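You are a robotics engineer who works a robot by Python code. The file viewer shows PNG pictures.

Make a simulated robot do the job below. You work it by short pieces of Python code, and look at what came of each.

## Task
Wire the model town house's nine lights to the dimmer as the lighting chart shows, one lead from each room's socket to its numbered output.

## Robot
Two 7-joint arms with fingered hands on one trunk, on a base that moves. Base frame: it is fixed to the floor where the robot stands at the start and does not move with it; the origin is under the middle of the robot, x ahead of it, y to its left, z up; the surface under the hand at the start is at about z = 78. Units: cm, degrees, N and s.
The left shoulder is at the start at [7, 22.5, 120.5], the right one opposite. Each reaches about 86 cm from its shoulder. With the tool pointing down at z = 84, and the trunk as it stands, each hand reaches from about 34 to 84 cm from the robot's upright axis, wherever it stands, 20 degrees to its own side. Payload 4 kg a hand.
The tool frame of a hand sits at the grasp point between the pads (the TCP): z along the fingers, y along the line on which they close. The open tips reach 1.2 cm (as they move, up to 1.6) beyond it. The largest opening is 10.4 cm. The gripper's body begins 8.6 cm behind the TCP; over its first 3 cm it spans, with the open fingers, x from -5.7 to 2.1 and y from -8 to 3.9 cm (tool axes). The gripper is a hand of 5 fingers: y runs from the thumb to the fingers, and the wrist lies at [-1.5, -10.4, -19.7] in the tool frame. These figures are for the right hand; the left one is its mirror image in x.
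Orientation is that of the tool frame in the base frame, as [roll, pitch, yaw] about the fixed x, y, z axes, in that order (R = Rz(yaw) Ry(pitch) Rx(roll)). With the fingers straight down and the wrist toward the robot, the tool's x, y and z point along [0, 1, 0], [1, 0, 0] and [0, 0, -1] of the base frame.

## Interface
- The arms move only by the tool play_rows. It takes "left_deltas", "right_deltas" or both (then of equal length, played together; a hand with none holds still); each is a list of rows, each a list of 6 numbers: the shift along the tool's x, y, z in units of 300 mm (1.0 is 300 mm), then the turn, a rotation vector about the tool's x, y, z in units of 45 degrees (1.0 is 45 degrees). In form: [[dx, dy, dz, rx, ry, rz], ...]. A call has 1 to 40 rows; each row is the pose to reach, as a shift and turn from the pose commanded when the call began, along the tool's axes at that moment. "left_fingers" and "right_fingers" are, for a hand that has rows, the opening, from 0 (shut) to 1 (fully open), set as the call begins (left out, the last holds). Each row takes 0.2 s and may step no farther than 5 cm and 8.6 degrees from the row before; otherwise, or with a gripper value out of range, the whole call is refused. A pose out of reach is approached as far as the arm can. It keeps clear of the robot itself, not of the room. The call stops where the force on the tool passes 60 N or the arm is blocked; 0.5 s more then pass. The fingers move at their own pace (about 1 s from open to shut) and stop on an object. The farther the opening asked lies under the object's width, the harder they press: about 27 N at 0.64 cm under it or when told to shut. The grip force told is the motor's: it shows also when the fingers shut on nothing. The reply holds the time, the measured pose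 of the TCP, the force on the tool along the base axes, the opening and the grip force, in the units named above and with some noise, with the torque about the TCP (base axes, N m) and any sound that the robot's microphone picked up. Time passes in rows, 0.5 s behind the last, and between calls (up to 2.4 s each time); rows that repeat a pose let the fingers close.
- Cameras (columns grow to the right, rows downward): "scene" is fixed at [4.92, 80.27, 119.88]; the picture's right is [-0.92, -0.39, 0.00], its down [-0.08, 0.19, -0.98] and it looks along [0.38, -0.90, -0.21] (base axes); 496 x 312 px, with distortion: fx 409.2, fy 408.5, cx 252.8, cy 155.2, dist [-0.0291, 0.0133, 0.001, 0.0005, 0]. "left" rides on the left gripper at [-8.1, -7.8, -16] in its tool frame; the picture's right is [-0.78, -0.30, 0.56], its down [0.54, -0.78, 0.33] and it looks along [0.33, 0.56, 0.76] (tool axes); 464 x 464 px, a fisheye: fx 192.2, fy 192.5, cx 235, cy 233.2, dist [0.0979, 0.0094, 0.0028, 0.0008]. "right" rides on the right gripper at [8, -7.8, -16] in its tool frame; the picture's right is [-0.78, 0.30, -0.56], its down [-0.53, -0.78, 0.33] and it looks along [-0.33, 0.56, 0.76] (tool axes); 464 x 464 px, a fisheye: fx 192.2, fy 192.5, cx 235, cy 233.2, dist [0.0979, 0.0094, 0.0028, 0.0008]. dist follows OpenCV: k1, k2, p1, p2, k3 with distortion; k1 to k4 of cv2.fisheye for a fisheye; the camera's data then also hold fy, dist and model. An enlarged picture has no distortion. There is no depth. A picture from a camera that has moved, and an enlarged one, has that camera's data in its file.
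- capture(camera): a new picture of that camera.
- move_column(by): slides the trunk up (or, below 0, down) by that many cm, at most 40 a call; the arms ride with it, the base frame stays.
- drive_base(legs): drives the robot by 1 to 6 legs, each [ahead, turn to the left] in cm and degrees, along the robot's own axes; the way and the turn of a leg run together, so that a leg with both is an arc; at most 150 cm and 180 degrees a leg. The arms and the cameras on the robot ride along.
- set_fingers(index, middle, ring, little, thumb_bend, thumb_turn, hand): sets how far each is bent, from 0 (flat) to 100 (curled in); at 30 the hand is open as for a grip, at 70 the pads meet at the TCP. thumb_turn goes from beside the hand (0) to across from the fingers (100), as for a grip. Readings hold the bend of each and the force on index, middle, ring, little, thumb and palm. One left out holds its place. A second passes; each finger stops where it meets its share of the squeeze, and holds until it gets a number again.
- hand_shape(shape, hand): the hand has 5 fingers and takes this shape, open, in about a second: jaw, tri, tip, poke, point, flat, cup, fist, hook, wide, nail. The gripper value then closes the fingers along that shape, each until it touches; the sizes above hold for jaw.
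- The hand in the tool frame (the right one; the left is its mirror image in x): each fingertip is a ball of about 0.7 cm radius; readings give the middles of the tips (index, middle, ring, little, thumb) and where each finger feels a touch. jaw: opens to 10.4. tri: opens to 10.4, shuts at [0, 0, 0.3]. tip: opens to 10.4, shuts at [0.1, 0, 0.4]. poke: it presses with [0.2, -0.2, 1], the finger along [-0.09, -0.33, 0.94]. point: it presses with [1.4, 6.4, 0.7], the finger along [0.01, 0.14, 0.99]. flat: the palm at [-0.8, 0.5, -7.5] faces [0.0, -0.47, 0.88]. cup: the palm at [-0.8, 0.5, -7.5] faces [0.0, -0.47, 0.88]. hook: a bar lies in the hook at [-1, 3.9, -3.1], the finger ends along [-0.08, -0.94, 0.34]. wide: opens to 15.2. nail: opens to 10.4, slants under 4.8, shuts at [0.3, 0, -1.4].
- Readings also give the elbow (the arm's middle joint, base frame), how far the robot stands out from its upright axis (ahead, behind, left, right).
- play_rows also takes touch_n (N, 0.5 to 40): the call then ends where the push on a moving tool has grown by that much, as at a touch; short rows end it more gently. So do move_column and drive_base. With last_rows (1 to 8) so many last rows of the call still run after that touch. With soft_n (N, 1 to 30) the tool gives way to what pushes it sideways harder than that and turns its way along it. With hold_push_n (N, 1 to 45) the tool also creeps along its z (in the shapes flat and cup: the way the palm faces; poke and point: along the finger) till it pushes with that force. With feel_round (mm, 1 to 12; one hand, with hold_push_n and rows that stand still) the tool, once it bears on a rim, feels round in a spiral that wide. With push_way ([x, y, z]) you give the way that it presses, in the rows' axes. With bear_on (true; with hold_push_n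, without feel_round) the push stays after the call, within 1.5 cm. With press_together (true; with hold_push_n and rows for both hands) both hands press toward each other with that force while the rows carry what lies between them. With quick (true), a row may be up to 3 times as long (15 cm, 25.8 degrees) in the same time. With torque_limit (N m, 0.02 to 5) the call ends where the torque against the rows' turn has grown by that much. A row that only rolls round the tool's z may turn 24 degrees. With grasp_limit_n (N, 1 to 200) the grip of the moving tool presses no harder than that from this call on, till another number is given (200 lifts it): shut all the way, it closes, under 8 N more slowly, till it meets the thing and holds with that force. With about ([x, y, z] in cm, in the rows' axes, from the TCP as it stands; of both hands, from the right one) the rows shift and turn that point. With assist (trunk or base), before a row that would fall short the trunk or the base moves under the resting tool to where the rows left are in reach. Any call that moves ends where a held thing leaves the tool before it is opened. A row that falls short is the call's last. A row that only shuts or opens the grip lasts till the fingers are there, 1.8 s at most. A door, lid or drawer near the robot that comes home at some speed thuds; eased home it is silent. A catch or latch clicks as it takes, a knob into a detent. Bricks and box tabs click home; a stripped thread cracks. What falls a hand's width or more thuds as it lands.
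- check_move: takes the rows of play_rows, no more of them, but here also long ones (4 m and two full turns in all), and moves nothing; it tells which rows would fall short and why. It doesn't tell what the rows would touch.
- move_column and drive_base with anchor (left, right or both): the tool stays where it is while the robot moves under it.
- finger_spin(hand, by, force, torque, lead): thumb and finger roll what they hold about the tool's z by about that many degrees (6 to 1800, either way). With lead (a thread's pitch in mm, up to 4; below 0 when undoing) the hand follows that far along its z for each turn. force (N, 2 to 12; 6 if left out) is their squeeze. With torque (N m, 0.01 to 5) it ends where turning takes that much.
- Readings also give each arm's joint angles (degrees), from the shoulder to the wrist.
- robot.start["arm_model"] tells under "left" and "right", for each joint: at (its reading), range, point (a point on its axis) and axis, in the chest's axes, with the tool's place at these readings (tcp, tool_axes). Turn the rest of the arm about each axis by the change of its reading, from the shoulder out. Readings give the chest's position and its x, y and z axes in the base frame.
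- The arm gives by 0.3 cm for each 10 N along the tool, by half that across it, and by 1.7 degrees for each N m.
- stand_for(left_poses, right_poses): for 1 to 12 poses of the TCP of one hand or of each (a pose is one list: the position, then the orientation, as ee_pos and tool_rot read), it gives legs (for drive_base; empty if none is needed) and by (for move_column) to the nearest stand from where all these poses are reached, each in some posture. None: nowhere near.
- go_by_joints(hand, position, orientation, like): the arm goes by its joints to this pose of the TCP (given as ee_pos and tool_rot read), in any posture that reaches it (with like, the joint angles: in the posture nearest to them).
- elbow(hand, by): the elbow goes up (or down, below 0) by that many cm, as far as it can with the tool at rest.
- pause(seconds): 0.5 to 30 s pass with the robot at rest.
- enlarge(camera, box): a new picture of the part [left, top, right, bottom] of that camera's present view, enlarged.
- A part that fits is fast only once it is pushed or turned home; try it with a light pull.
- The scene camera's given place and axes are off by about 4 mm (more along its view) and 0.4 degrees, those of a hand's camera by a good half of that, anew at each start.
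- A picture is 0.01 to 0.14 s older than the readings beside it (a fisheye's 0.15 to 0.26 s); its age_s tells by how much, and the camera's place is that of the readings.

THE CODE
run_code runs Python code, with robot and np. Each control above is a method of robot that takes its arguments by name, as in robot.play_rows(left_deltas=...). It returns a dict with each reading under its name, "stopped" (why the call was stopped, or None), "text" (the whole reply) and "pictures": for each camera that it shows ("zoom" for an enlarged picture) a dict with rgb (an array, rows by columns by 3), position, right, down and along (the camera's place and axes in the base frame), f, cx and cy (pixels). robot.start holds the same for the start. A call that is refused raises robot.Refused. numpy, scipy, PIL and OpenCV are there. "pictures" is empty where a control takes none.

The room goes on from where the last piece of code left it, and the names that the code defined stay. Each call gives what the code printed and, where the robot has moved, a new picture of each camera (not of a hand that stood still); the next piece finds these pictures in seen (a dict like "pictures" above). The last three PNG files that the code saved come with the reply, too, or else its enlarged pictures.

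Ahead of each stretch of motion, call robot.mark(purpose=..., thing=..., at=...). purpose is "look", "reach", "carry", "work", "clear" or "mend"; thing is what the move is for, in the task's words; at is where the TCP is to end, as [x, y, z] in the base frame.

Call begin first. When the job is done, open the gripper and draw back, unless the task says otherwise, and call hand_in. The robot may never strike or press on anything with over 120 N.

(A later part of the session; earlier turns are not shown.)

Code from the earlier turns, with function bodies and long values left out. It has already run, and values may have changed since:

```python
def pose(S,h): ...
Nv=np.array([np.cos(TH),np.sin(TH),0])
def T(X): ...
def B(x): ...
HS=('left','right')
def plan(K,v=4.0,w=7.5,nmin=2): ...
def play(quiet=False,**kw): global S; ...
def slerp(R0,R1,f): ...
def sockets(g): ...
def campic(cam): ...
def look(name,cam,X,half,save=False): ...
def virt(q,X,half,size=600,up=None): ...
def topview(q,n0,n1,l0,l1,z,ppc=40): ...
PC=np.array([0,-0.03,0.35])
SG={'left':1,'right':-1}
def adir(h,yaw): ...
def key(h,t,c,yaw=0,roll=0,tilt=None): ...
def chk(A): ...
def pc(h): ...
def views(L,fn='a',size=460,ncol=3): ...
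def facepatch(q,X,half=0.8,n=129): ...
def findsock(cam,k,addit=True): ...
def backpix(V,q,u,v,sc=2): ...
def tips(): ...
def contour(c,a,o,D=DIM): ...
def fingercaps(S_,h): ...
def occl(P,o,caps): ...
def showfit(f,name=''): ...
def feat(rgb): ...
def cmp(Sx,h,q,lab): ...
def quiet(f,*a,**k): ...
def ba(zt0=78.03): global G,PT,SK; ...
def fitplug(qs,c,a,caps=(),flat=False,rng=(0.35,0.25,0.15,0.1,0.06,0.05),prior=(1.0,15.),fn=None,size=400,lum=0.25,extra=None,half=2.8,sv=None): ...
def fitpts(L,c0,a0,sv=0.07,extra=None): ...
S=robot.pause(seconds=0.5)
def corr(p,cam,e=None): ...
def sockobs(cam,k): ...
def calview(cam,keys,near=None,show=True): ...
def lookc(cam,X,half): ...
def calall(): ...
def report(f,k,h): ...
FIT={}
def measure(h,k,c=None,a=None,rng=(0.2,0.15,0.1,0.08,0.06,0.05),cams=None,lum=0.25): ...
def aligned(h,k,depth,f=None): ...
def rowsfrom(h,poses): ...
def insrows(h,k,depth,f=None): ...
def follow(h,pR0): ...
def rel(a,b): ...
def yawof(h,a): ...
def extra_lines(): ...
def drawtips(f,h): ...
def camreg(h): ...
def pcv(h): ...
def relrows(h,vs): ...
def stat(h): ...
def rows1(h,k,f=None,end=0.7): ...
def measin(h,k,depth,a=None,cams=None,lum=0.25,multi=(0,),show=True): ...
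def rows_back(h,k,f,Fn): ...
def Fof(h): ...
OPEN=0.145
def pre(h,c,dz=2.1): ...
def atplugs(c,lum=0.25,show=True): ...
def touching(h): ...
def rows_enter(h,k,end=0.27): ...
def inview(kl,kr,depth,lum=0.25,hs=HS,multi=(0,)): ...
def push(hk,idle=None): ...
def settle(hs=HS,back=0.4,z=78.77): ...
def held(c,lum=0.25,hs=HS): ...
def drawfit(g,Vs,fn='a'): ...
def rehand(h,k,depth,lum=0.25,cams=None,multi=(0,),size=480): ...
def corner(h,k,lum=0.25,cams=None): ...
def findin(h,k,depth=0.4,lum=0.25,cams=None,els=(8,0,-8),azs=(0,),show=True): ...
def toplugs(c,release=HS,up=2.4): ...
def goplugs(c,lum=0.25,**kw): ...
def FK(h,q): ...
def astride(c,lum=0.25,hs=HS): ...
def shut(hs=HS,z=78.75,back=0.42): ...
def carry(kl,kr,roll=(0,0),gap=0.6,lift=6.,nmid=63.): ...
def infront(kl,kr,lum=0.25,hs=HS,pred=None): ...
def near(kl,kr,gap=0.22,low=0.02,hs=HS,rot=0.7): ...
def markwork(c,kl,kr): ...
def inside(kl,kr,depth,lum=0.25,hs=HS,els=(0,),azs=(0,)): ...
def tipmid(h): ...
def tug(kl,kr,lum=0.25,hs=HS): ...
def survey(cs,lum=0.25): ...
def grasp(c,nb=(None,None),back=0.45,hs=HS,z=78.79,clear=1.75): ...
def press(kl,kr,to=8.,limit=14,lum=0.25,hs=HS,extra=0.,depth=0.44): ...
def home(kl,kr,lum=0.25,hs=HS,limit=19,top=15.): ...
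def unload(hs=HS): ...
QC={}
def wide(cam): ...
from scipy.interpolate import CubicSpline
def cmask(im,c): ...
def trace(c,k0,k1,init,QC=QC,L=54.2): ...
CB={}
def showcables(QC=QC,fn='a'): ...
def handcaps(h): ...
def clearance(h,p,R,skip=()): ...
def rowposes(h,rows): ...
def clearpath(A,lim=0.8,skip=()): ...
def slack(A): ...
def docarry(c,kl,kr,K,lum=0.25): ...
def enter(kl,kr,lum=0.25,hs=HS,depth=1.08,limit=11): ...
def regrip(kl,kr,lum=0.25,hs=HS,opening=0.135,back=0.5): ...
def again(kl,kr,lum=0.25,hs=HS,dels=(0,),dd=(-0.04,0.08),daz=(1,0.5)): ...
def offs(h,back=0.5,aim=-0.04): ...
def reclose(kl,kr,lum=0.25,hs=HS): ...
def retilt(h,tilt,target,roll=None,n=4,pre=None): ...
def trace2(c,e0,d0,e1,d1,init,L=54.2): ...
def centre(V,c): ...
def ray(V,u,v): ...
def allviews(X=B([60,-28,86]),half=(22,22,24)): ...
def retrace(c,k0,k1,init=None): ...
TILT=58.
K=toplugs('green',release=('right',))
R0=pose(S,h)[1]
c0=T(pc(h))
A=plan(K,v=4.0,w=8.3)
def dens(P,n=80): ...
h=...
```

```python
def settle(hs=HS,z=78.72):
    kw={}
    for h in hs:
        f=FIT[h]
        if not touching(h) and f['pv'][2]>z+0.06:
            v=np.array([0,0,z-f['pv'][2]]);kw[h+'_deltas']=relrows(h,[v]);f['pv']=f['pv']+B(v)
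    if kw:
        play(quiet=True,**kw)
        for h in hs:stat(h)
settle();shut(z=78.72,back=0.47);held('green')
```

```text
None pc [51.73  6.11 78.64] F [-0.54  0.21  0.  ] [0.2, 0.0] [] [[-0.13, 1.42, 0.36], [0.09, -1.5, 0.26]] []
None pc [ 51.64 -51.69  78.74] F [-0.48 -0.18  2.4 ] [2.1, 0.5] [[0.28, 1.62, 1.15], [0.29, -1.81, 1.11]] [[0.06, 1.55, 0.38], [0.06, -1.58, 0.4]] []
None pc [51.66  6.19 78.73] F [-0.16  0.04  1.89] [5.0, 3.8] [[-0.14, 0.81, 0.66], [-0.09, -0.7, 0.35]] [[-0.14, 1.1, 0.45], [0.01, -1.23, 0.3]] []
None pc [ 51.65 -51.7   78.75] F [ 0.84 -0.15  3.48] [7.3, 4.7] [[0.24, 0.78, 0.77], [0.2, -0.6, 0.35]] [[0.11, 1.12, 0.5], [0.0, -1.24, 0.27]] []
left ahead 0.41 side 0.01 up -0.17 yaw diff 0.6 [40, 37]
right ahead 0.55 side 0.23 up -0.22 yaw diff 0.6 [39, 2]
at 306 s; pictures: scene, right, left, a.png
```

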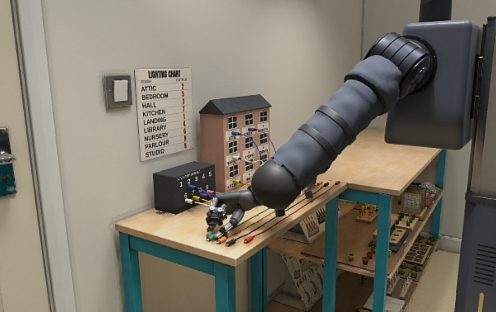

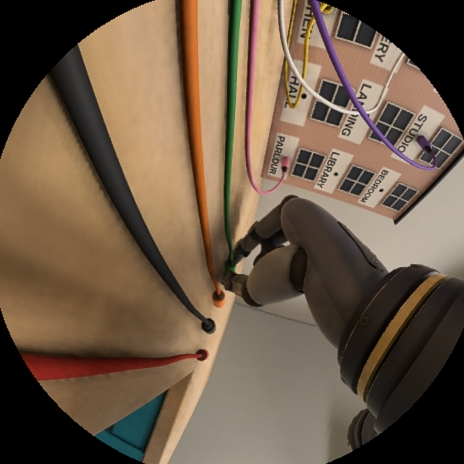

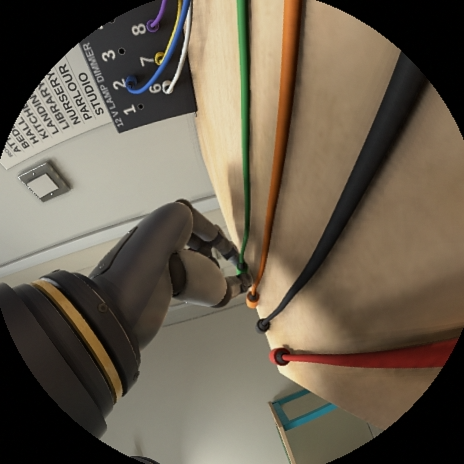

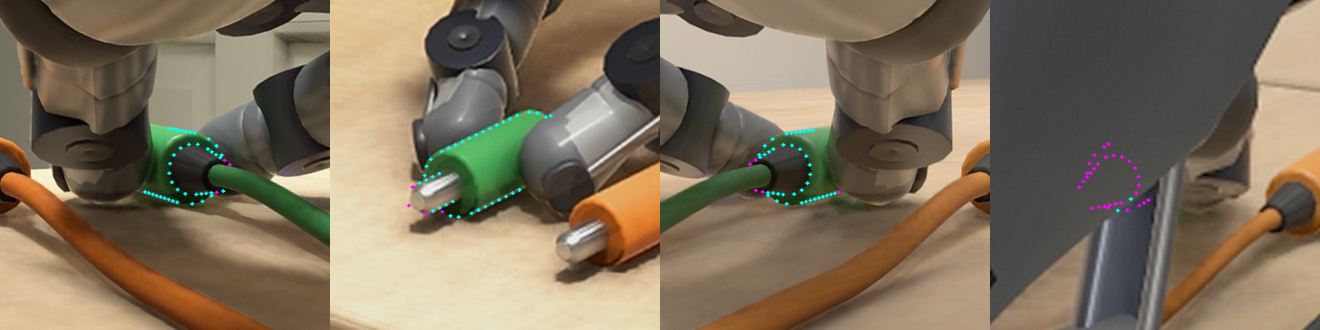

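```python
for ro in(5,12,18,24):
    t,p,R=key('right',1,T(SK['HALL'])+[-1.5,0,0.25],90,roll=ro);c=clearance('right',p,R);print(ro,{k:(round(float(v[0]),1),v[1]) for k,v in c.items() if v[0]<1.6})
K=carry('D3','HALL',roll=(3,16))
h='right';e=T(K[h][-1][1]+K[h][-1][2]@PC);ye=yawof(h,K[h][-1][2]@np.array([-np.cos(np.radians(TILT)),0,np.sin(np.radians(TILT))]));print(e,ye)
K[h]=[K[h][0],key(h,0.52,[60.5,-50.5,85.3],52,roll=6),key(h,0.8,[66.3,-45.3,83.6],ye-3,roll=15),K[h][-1]]
A=plan(K,v=3.8,w=8.3);chk(A);clearpath(A,1.0);slack(A)
```

```text
5 {'white': (-1.1, 15), 'purple': (1.4, 14), 'face': (1.5, 1)}
12 {'white': (-1.2, 15), 'face': (1.5, 1)}
18 {'white': (-0.9, 15), 'table': (1.1, 17), 'face': (1.5, 1)}
24 {'white': (-0.5, 15), 'table': (0.3, 17), 'face': (1.5, 1)}
[ 68.15 -41.2   81.6 ] 89.550528804608
23 rows; every row is in reach
left {'blue': (0.8, 'part', 3, 'row', 22), 'D2': (0.7, 'part', 3, 'row', 23)}
right {'white': (-1.0, 'part', 2, 'row', 22)}
span change [-0.  -0.1 -0.3 -0.7 -1.4 -2.2 -3.2 -4.4]
at 306 s; pictures: scene, 7378_zoom.png, 7379_zoom.png, 7380_zoom.png
```

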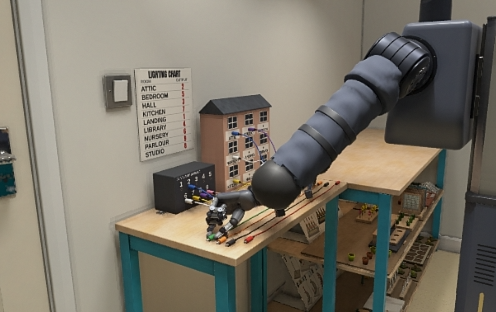

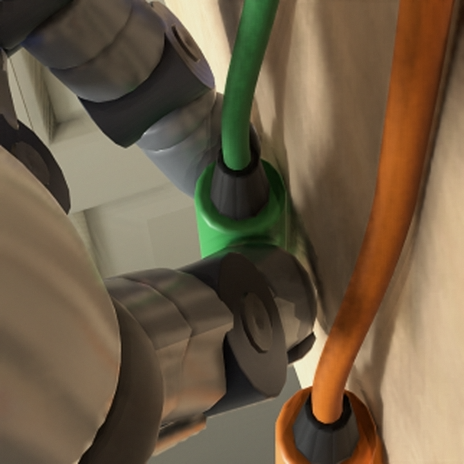

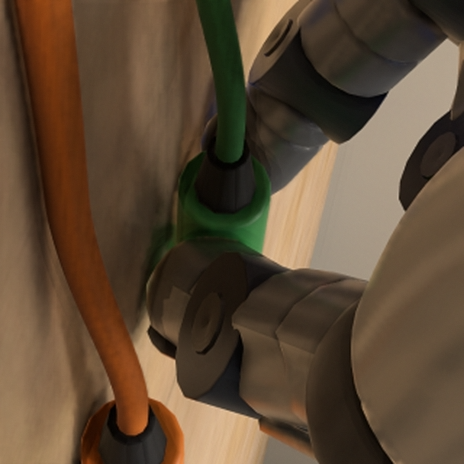

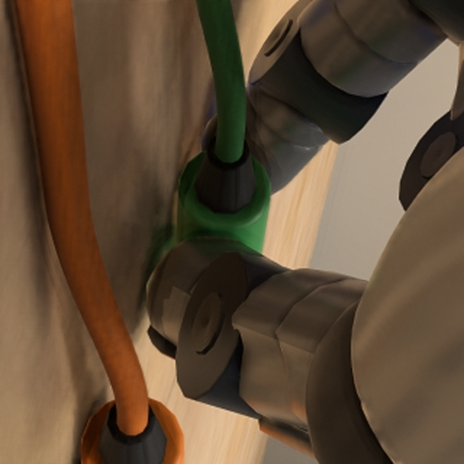

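```python
docarry('green','D3','HALL',K)
```

```text
23 rows; every row is in reach
span change [-0.  -0.1 -0.3 -0.7 -1.4 -2.2 -3.2 -4.4]
None pc [ 68.56 -11.19  85.48] F [0.59 0.1  0.2 ] [4.0, 3.7] [[-0.13, 0.65, 0.52], [-0.1, -0.63, 0.45]] [[-0.1, 1.15, 0.35], [0.06, -1.18, 0.3]] []
[59.6, 51.7, -89.9, 94.5, -7.7, -7.2, 12.2]
None pc [ 68.16 -41.14  81.46] F [ 0.25  0.35 -0.5 ] [3.5, 3.6] [[0.13, 0.53, 0.5], [0.16, -0.72, 0.29]] [[0.12, 0.97, 0.43], [0.03, -1.28, 0.29]] []
[69.3, 39.9, -114.6, 79.2, -103.7, -25.7, 124.4]
left D3 tip->socket [0.6, 0.1, 0.03] az -2.6 el 1.3 ahead 0.33 up -0.16 side 0.06 [46, 36, 5] sh [-0.    0.01  0.01 -0.02 -0.    0.01] [0.025, 0.025, 0.035]
right HALL tip->socket [0.87, 0.03, 0.13] az 1.0 el 1.2 ahead 0.23 up -0.23 side 0.04 [44, 34] sh [-0.    0.01  0.   -0.01] [0.025, 0.025]
at 311 s; pictures: scene, right, left, a.png
```

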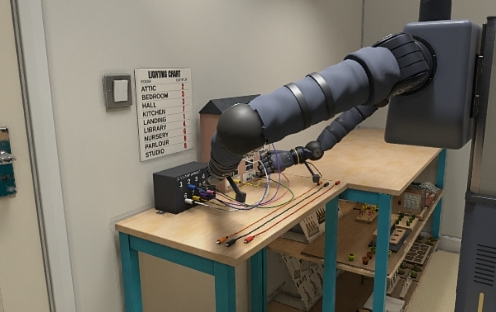

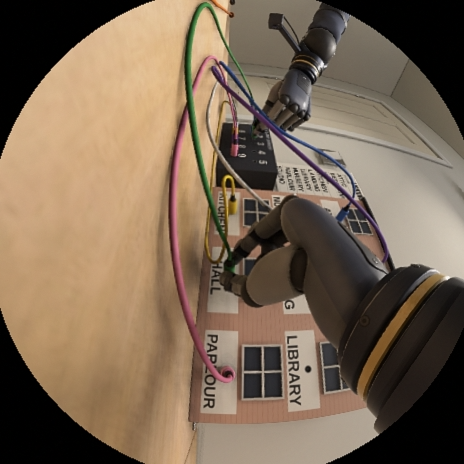

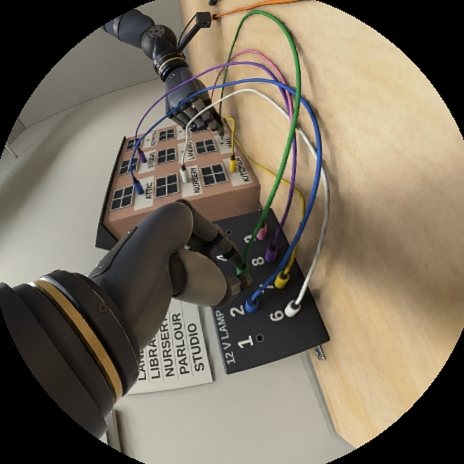

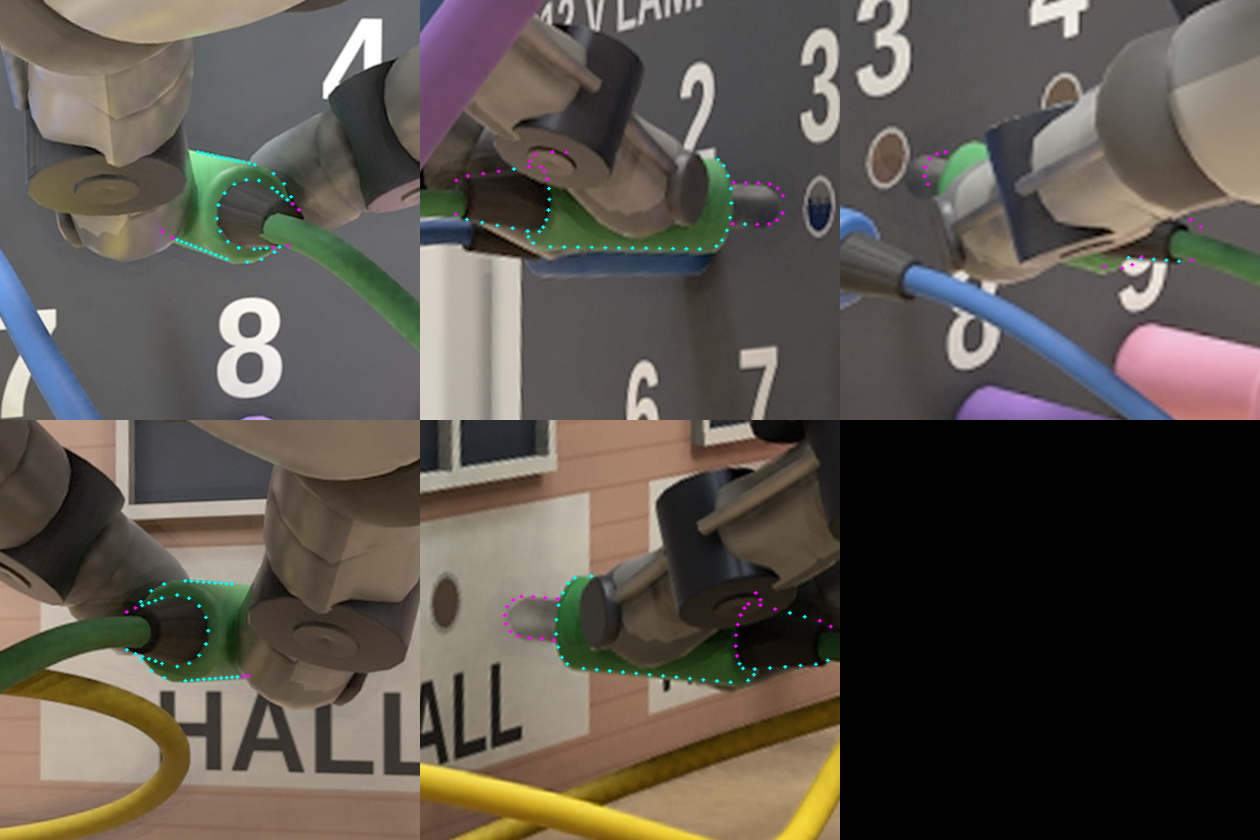

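```python
import inspect
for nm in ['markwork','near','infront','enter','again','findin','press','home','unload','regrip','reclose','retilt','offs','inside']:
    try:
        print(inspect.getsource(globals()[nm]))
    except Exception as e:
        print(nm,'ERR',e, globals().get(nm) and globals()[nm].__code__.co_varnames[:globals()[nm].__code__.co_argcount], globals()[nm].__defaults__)
stat()
```

```text
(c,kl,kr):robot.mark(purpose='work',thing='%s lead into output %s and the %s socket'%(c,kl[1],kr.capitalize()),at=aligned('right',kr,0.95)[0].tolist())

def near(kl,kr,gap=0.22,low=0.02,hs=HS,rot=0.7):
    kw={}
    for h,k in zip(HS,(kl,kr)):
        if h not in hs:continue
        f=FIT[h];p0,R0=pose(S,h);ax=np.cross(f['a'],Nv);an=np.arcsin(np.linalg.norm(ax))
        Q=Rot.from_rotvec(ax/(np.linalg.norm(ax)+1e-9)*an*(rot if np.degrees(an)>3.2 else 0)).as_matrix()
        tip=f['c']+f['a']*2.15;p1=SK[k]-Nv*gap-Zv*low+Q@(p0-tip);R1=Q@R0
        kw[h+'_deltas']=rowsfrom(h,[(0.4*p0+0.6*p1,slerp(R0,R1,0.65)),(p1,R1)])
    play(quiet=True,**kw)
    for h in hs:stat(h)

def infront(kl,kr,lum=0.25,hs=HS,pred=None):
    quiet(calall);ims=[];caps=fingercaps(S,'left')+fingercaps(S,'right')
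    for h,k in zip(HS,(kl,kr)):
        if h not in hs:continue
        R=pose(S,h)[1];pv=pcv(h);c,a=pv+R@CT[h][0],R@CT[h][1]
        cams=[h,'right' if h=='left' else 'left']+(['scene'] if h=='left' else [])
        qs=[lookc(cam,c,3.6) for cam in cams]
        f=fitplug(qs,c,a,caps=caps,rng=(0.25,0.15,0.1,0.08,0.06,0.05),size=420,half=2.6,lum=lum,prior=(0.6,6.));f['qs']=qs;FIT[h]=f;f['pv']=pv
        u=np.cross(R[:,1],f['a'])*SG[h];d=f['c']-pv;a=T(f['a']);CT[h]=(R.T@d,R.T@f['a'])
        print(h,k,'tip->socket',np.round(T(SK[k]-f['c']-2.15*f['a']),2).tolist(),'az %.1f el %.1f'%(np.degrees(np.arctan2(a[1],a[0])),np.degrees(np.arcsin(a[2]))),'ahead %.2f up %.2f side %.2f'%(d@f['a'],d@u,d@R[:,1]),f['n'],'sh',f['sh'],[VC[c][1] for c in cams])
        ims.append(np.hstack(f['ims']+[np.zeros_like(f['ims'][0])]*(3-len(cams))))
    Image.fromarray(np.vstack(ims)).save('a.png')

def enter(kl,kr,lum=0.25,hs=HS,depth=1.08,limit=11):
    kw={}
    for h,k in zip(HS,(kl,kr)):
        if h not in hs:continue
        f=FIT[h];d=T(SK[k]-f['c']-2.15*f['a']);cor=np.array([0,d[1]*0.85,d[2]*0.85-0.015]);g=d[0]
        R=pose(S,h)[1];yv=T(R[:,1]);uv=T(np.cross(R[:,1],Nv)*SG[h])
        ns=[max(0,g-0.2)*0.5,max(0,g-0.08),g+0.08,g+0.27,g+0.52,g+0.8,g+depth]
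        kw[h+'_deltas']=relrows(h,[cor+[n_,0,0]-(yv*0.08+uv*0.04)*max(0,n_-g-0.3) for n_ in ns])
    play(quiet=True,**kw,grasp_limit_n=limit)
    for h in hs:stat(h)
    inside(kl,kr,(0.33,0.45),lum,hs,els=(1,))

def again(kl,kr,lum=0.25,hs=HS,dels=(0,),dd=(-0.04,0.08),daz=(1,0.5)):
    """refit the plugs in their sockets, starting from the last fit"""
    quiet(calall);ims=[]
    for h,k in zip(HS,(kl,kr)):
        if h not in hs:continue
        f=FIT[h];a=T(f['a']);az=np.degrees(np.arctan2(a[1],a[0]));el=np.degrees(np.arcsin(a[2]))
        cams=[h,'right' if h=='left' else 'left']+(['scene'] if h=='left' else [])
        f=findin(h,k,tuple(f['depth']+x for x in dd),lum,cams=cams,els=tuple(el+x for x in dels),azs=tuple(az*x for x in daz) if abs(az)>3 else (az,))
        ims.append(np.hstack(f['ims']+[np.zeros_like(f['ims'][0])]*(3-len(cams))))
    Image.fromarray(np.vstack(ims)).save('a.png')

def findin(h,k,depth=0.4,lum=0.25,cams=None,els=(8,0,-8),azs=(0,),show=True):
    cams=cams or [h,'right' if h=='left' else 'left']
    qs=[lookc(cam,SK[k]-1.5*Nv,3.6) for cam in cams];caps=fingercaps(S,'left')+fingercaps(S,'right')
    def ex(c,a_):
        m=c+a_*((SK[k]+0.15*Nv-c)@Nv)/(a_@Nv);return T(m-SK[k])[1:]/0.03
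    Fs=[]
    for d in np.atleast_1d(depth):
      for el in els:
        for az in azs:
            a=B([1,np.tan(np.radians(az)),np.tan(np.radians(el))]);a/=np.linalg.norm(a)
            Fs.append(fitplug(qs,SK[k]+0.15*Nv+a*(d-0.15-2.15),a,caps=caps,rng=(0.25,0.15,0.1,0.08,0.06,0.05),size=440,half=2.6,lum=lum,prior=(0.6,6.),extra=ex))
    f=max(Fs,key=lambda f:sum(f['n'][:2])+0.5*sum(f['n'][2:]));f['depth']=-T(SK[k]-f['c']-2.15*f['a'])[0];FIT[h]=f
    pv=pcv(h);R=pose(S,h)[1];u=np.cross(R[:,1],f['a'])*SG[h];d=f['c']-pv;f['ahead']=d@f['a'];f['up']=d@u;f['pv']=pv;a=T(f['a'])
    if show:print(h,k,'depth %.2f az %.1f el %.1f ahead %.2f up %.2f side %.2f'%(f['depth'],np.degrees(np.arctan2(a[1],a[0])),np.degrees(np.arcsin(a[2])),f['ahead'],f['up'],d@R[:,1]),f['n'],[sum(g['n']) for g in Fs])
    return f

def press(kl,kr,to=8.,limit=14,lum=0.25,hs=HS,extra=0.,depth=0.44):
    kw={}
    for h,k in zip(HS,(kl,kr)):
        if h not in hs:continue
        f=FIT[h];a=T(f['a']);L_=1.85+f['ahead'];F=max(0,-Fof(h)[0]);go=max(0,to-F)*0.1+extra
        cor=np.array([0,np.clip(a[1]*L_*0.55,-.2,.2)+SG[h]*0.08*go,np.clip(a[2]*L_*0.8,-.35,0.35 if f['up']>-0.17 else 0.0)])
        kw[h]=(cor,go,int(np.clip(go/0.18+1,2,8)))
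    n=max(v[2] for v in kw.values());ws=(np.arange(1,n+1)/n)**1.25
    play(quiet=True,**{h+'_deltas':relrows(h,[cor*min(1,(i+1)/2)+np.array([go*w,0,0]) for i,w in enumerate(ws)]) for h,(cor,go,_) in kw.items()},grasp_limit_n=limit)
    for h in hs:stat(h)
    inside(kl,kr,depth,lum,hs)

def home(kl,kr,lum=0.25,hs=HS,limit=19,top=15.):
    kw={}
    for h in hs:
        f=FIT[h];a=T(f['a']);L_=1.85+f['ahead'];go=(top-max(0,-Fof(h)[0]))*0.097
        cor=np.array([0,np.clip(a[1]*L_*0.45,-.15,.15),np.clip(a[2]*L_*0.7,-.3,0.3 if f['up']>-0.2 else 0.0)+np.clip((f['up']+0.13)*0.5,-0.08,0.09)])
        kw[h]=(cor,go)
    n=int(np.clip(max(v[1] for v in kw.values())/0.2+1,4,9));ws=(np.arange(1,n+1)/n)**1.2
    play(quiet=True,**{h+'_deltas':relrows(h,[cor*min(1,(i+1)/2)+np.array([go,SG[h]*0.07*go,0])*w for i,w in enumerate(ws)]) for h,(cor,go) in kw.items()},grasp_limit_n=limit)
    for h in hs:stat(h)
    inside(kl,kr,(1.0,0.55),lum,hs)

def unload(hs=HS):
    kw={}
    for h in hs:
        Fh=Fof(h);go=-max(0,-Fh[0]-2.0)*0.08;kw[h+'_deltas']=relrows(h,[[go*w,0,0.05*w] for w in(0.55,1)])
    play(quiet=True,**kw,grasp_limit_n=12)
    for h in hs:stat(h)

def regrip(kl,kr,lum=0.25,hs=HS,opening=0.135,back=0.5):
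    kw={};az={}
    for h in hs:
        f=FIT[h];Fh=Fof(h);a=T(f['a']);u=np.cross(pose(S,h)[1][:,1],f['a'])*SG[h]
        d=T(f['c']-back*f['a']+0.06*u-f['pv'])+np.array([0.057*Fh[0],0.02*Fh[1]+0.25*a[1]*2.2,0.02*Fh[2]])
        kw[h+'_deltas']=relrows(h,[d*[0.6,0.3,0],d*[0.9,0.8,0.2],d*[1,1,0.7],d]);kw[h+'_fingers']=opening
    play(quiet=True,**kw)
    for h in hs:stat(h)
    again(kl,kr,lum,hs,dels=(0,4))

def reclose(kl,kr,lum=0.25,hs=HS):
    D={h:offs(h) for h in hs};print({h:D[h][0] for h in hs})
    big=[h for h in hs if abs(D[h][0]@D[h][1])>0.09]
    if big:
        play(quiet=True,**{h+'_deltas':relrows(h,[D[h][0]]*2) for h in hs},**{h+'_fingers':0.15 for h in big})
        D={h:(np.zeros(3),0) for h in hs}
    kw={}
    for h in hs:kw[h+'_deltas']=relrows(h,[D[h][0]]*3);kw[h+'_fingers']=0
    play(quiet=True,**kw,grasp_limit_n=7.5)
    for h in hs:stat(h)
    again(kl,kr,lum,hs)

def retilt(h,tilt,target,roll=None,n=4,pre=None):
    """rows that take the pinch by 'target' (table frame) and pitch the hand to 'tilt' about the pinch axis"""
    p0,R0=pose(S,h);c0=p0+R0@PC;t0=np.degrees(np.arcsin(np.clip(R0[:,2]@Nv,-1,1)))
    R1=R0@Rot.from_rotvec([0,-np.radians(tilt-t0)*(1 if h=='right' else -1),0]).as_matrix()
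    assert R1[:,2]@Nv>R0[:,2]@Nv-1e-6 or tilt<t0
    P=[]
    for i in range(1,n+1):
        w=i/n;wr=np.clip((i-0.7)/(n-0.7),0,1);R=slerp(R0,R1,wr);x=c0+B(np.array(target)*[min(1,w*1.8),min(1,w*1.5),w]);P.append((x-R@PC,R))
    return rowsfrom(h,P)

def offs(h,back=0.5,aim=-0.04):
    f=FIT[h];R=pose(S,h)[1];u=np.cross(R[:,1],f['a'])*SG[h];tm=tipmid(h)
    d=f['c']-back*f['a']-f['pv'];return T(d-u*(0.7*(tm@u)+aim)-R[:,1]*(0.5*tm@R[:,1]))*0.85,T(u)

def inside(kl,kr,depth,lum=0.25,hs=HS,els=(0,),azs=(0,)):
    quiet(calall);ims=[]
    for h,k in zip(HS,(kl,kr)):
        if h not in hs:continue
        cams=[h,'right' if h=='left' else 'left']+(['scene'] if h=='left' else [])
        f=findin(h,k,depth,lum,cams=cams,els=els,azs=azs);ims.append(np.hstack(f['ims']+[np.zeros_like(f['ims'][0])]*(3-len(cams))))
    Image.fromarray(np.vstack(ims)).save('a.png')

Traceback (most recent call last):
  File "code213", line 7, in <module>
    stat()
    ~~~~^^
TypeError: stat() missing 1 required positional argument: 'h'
at 311 s; pictures: none, as the robot has not moved
```

```python
stat('left');stat('right');print(TILT,PC,OPEN)
```

```text
None pc [ 68.56 -11.19  85.48] F [0.59 0.1  0.2 ] [4.0, 3.7] [[-0.13, 0.65, 0.52], [-0.1, -0.63, 0.45]] [[-0.1, 1.15, 0.35], [0.06, -1.18, 0.3]] []
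None pc [ 68.16 -41.14  81.46] F [ 0.25  0.35 -0.5 ] [3.5, 3.6] [[0.13, 0.53, 0.5], [0.16, -0.72, 0.29]] [[0.12, 0.97, 0.43], [0.03, -1.28, 0.29]] []
58.0 [ 0.   -0.03  0.35] 0.145
at 311 s; pictures: none, as the robot has not moved
```

```python
markwork('green','D3','HALL'); near('D3','HALL',rot=0); infront('D3','HALL')
```

```text
None pc [ 68.94 -11.24  85.52] F [0.81 0.03 0.7 ] [3.9, 3.9] [[-0.1, 0.58, 0.56], [-0.14, -0.66, 0.42]] [[-0.1, 1.15, 0.35], [0.06, -1.18, 0.3]] []
None pc [ 68.84 -41.18  81.45] F [1.23 0.51 1.3 ] [3.5, 3.6] [[0.2, 0.55, 0.55], [0.1, -0.72, 0.34]] [[0.12, 0.97, 0.43], [0.03, -1.28, 0.29]] []
left D3 tip->socket [0.23, 0.05, 0.03] az -2.6 el 1.0 ahead 0.34 up -0.16 side 0.06 [47, 40, 9] sh [-0.    0.02  0.01 -0.02 -0.01 -0.01] [0.025, 0.025, 0.035]
right HALL tip->socket [0.32, -0.02, 0.08] az 2.8 el 1.5 ahead 0.18 up -0.25 side 0.04 [48, 37] sh [ 0.  0.  0. -0.] [0.025, 0.025]
at 312 s; pictures: scene, right, left, a.png
```

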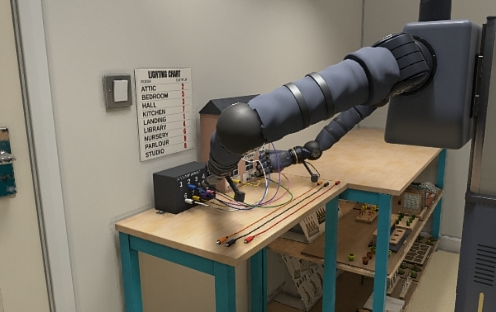

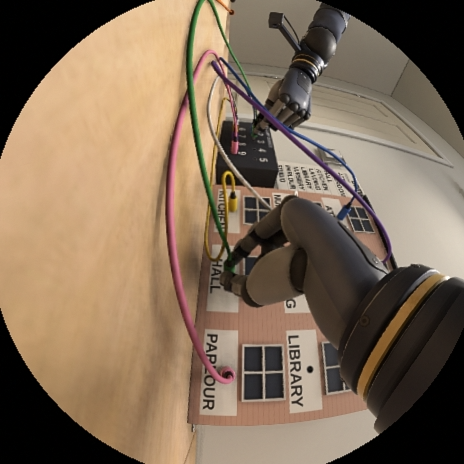

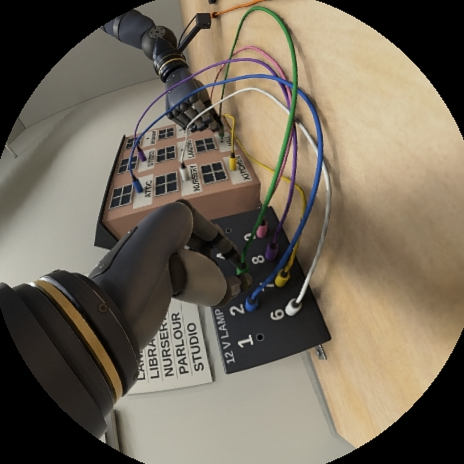

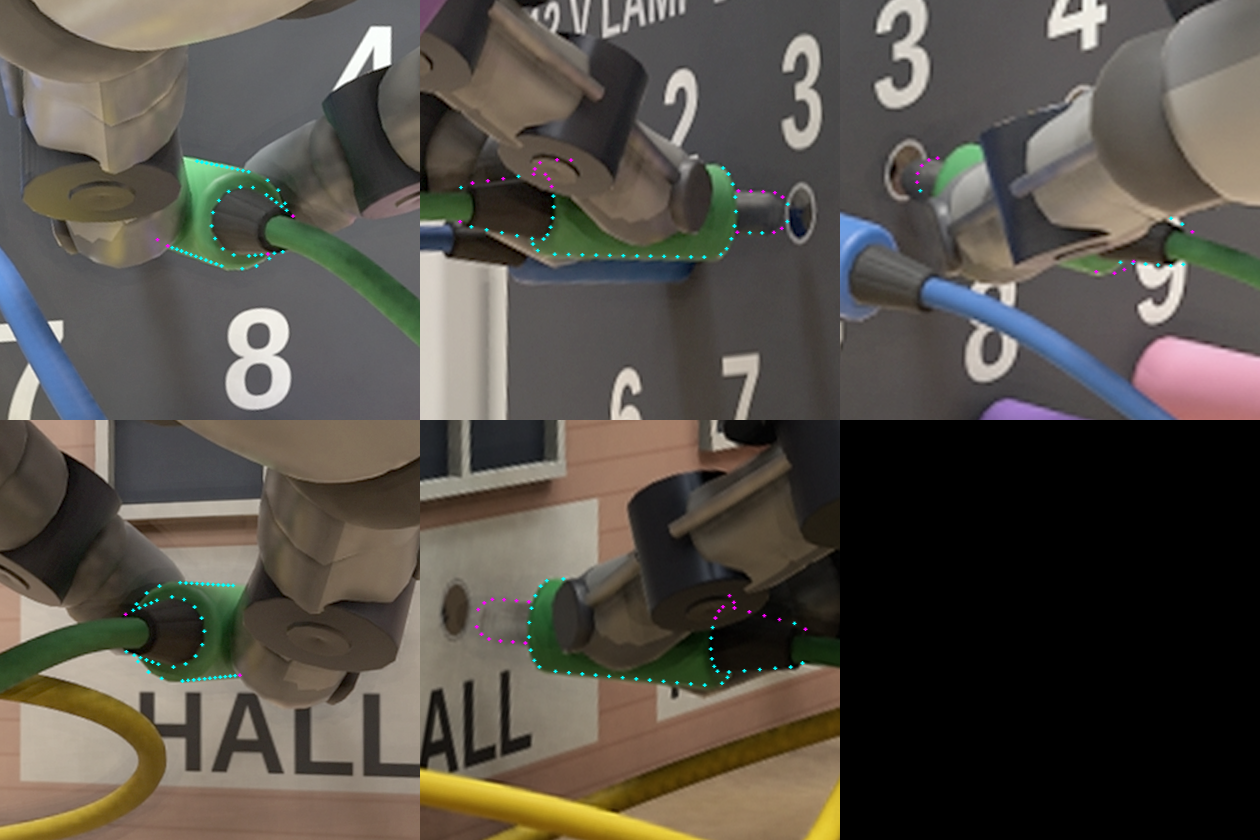

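```python
enter('D3','HALL')
```

```text
None pc [ 69.79 -11.28  85.49] F [-6.53 -0.98 -0.3 ] [11.5, 10.0] [[-0.15, 0.64, 0.46], [-0.16, -0.58, 0.4]] [[-0.19, 1.03, 0.47], [-0.09, -0.96, 0.32]] []
None pc [ 69.72 -41.24  81.68] F [-10.11  -0.16   1.6 ] [13.3, 12.0] [[0.28, 0.53, 0.35], [0.19, -0.73, 0.31]] [[0.39, 0.81, 0.42], [0.11, -1.22, 0.36]] []
left D3 depth 0.44 az -2.2 el 1.8 ahead 0.10 up -0.32 side 0.01 [41, 38, 8] [87, 85]
right HALL depth 0.42 az 6.3 el 3.8 ahead -0.02 up -0.31 side -0.06 [46, 38] [84, 84]
at 314 s; pictures: scene, right, left, a.png
```

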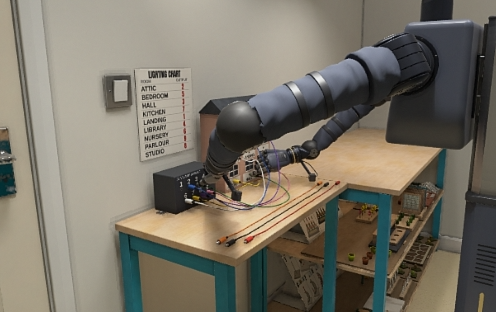

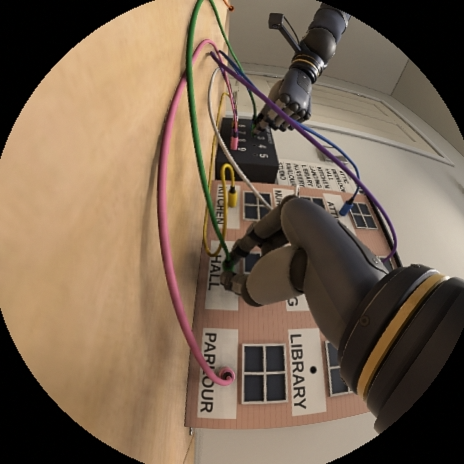

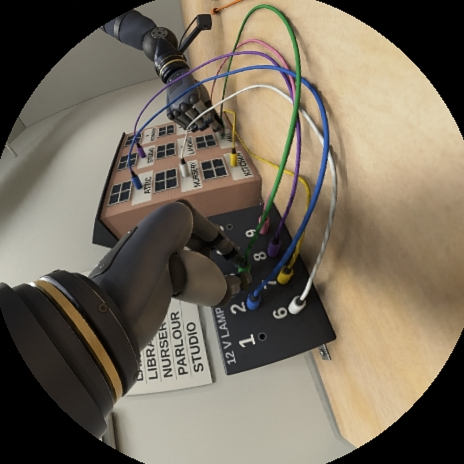

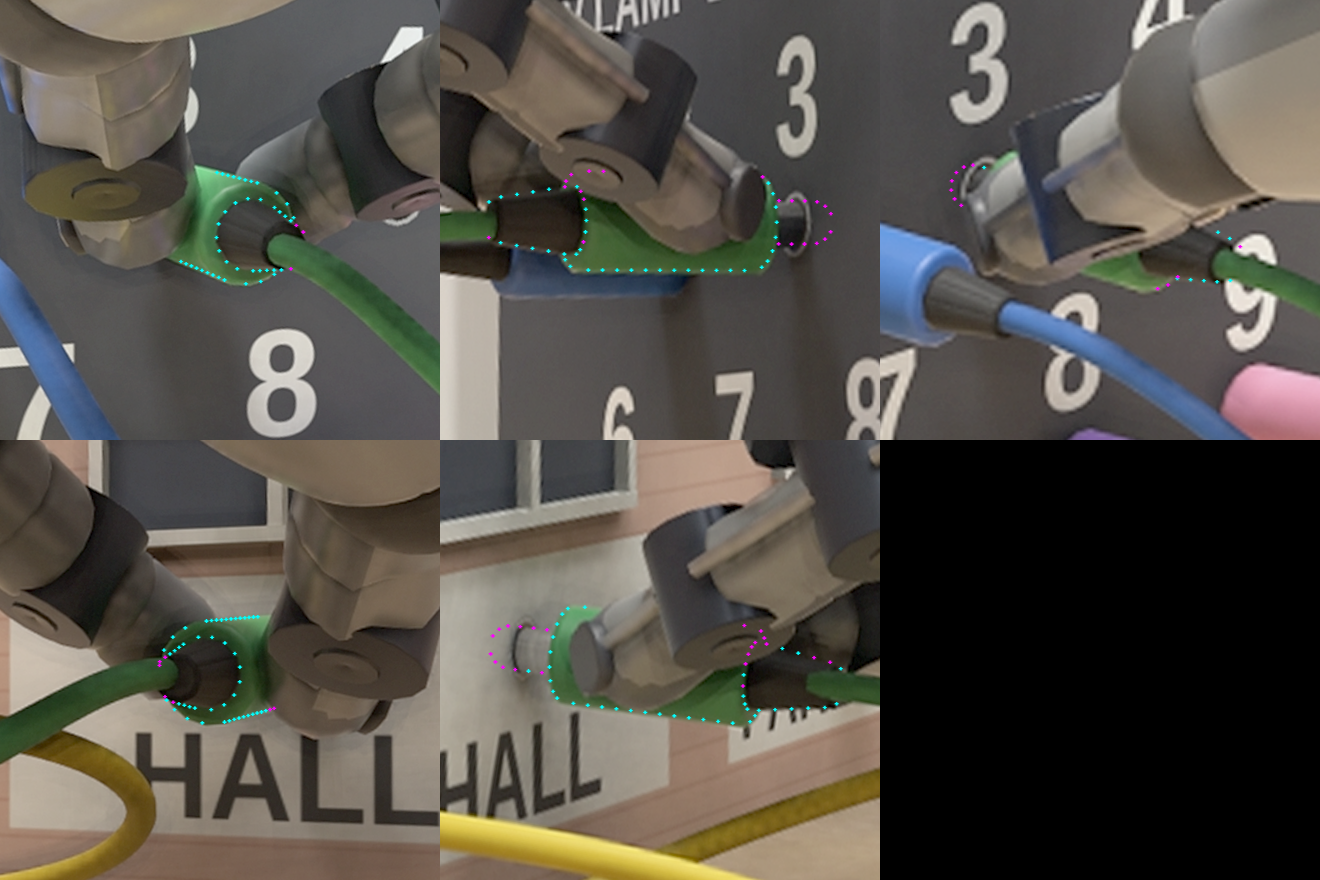

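```python
kw=dict(left_deltas=relrows('left',[[0.06,-0.01,-0.02],[0.13,-0.02,-0.03],[0.2,-0.03,-0.04],[0.2,-0.03,-0.04]]),
        right_deltas=relrows('right',[[0.06,0.06,0.0],[0.18,0.10,-0.01],[0.34,0.11,-0.02],[0.34,0.11,-0.02]]))
play(quiet=True,**kw,grasp_limit_n=13)
for h in HS:stat(h)
inside('D3','HALL',(0.45,0.95),els=(2,))
```

```text
None pc [ 70.02 -11.13  85.59] F [-8.3  -1.28  0.6 ] [13.8, 12.7] [[-0.49, 0.59, 0.5], [-0.19, -0.43, 0.39]] [[-0.37, 1.1, 0.5], [0.02, -0.91, 0.22]] ['heard: snap']
None pc [ 70.27 -40.92  81.61] F [-8.25  0.86  1.4 ] [14.7, 13.7] [[0.24, 0.53, 0.55], [0.19, -0.64, 0.27]] [[0.08, 0.8, 0.39], [0.14, -1.21, 0.29]] ['heard: snap']
left D3 depth 0.49 az -3.6 el 4.9 ahead -0.03 up -0.41 side -0.03 [48, 37, 25] [110, 72]
right HALL depth 0.93 az 1.5 el 2.8 ahead 0.10 up -0.29 side -0.03 [43, 36] [70, 79]
at 315 s; pictures: scene, right, a.png
```

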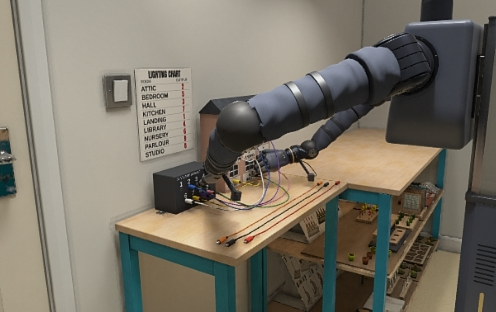

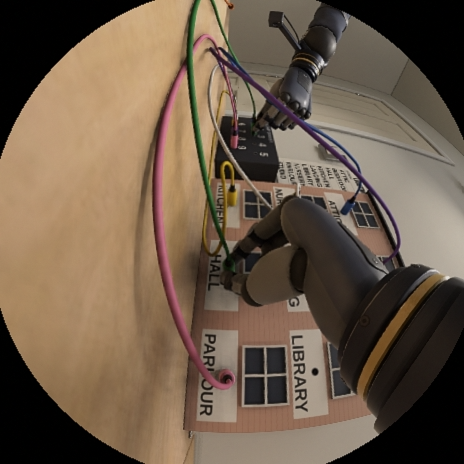

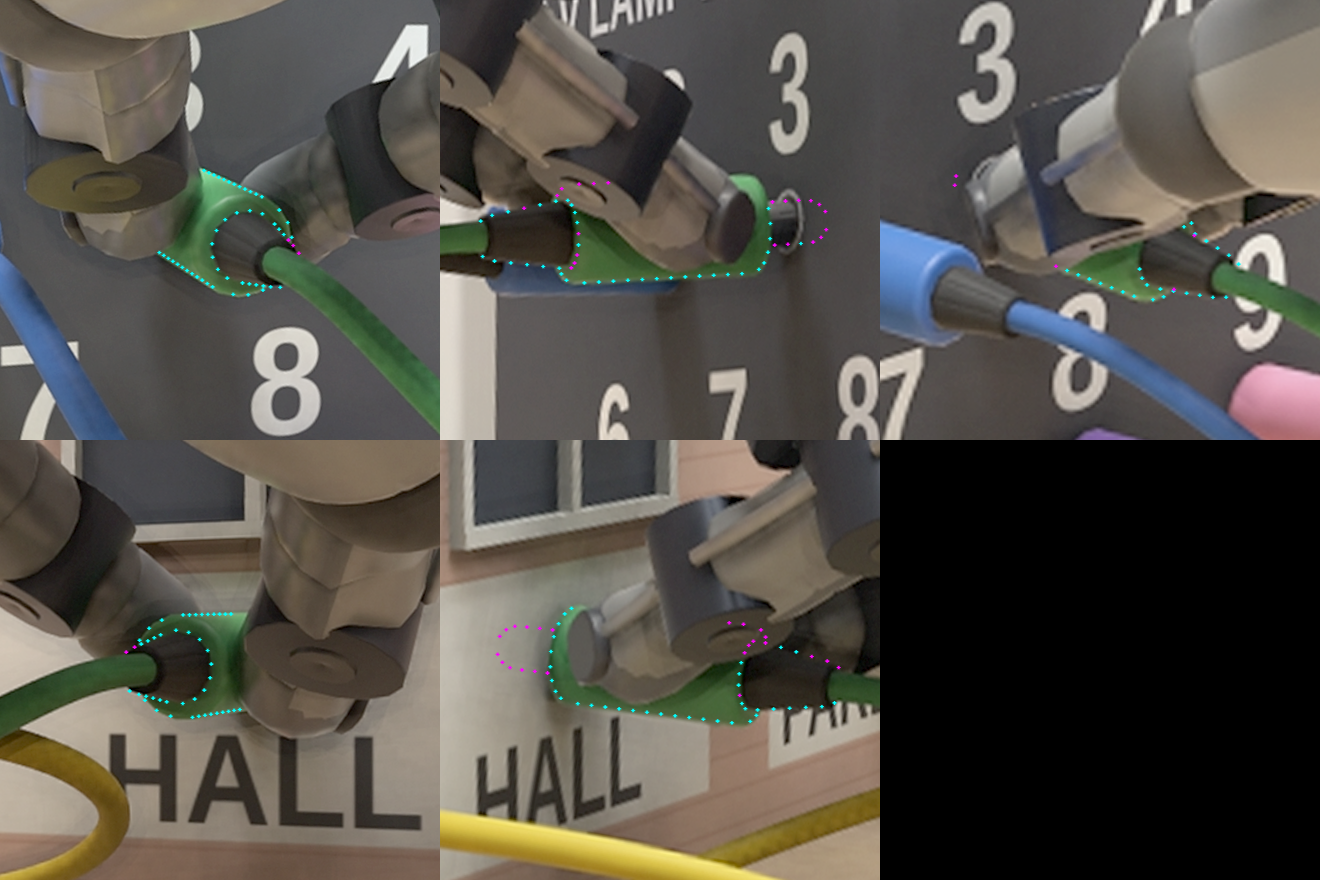

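```python
h='left';f=FIT[h];Fh=Fof(h);a=T(f['a']);u=np.cross(pose(S,h)[1][:,1],f['a'])*SG[h]
d=T(f['c']-0.5*f['a']+0.06*u-f['pv'])+np.array([0.057*Fh[0],0.02*Fh[1]+0.25*a[1]*2.2,0.02*Fh[2]+0.07])
print(d)
A=dict(left_deltas=retilt('left',71,d,n=5),right_deltas=relrows('right',[[-0.3,0,0],[-0.55,0,0],[-0.7,0,0.02],[-0.7,0,0.02],[-0.7,0,0.02]]))
chk(A);clearpath(A,0.6,skip=())
for p,R in rowposes('left',A['left_deltas']):print(T(p+R@PC).round(2),np.degrees(np.arcsin(R[:,2]@Nv)).round(1))
```

```text
[-0.97 -0.02 -0.31]
5 rows; every row is in reach
left {'blue': (0.1, 'part', 4, 'row', 5), 'D2': (0.2, 'part', 3, 'row', 5)}
right {'white': (-1.2, 'part', 15, 'row', 1)}
[ 69.67 -11.14  85.53] 58.6
[ 69.32 -11.14  85.47] 61.7
[ 69.05 -11.15  85.4 ] 64.8
[ 69.05 -11.15  85.34] 67.9
[ 69.05 -11.15  85.28] 71.0
at 315 s; pictures: scene
```

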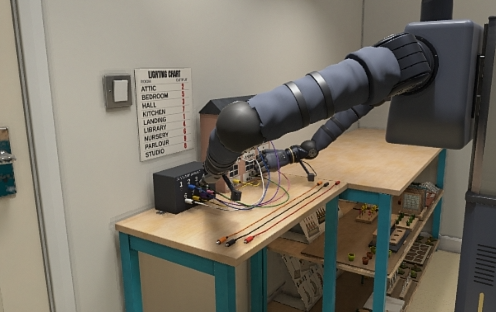

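```python
play(quiet=True,**A,left_fingers=0.145,right_fingers=0.145)
for h in HS:stat(h)
again('D3','HALL',dels=(0,-4))
print(offs('left'))
```

```text
None pc [ 69.42 -11.23  84.99] F [-0.38 -0.16 -0.7 ] [0.0, 0.1] [] [[-0.06, 1.49, 0.42], [-0.1, -1.44, 0.28]] []
None pc [ 70.05 -41.3   81.63] F [-0.23  0.16  0.1 ] [0.0, 0.0] [] [[0.0, 1.49, 0.37], [0.04, -1.57, 0.24]] []
left D3 depth 0.50 az -1.6 el 4.4 ahead 0.55 up 0.08 side 0.13 [46, 25, 11] [82, 82, 81, 81, 82, 82, 82, 82]
right HALL depth 0.90 az 2.6 el 2.2 ahead 0.18 up -0.29 side 0.09 [52, 29] [81, 80, 80, 80]
(array([ 0.03, -0.06,  0.15]), array([-0.08,  0.05,  1.  ]))
at 317 s; pictures: scene, right, left, a.png
```

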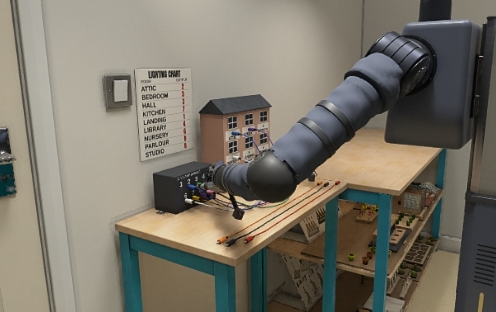

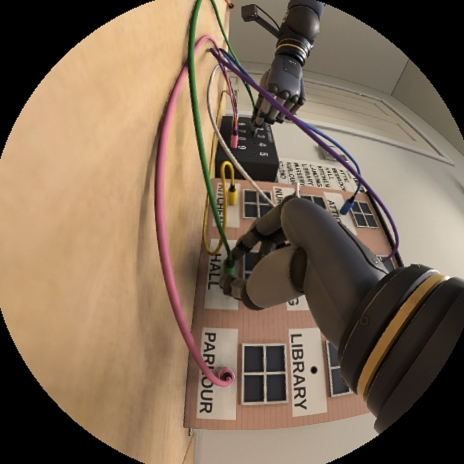

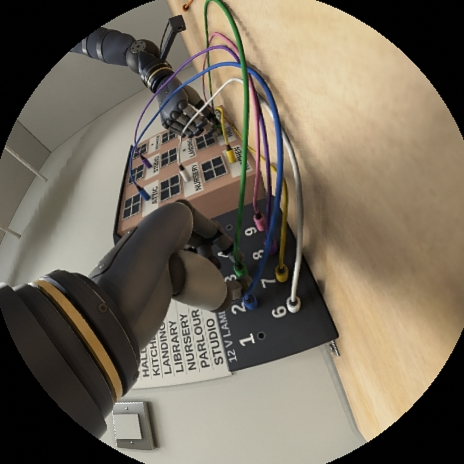

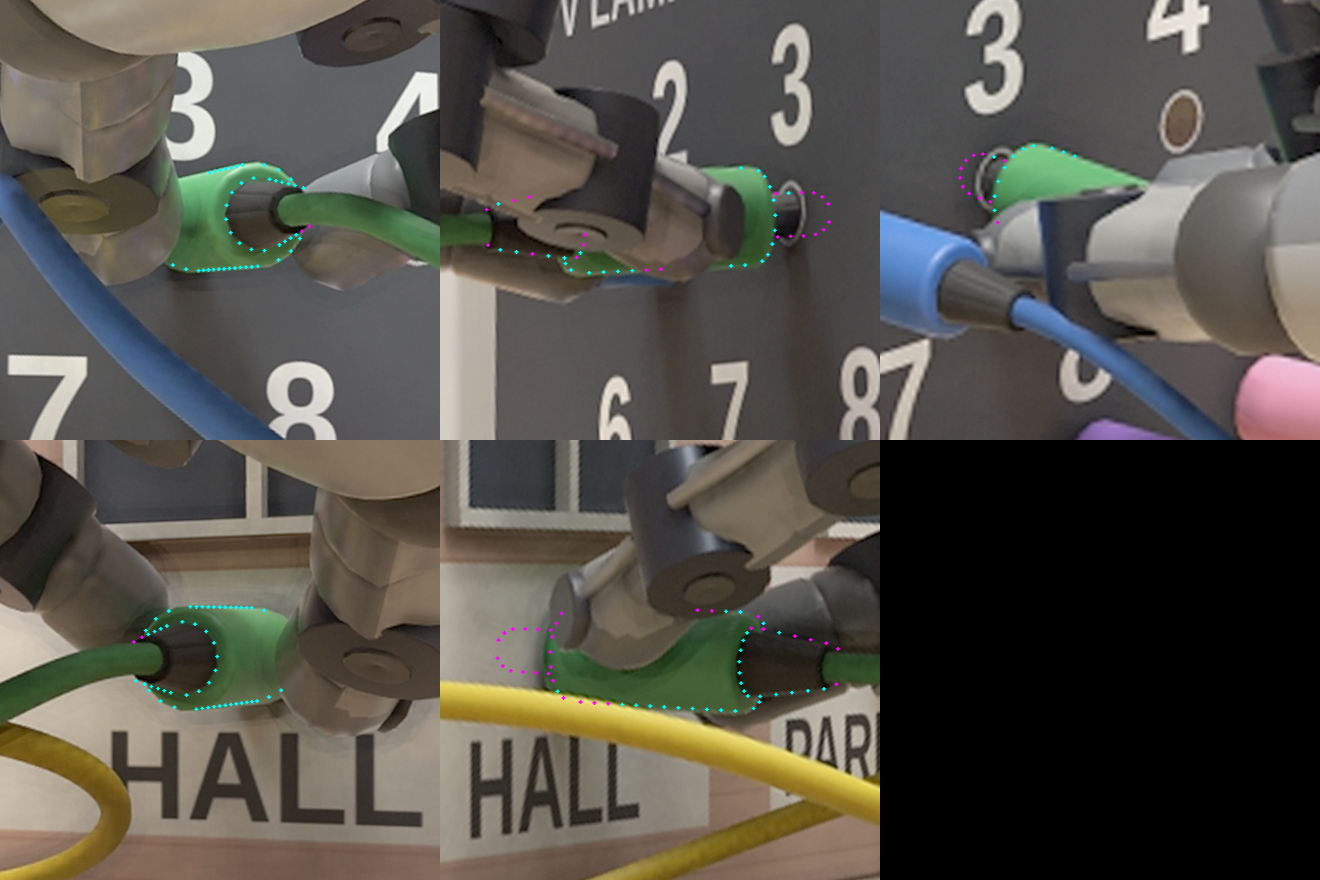

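```python
reclose('D3','HALL',hs=('left',))
```

```text
{'left': array([ 0.03, -0.06,  0.15])}
None pc [ 69.42 -11.28  85.2 ] F [ 0.14 -0.99  0.17] [8.2, 7.0] [[-0.1, 0.59, 0.51], [-0.16, -0.63, 0.27]] [[-0.12, 1.06, 0.49], [-0.01, -1.19, 0.3]] []
left D3 depth 0.50 az -2.1 el 4.2 ahead 0.48 up -0.01 side -0.03 [38, 27, 9] [74, 73]
at 319 s; pictures: scene, left, a.png
```

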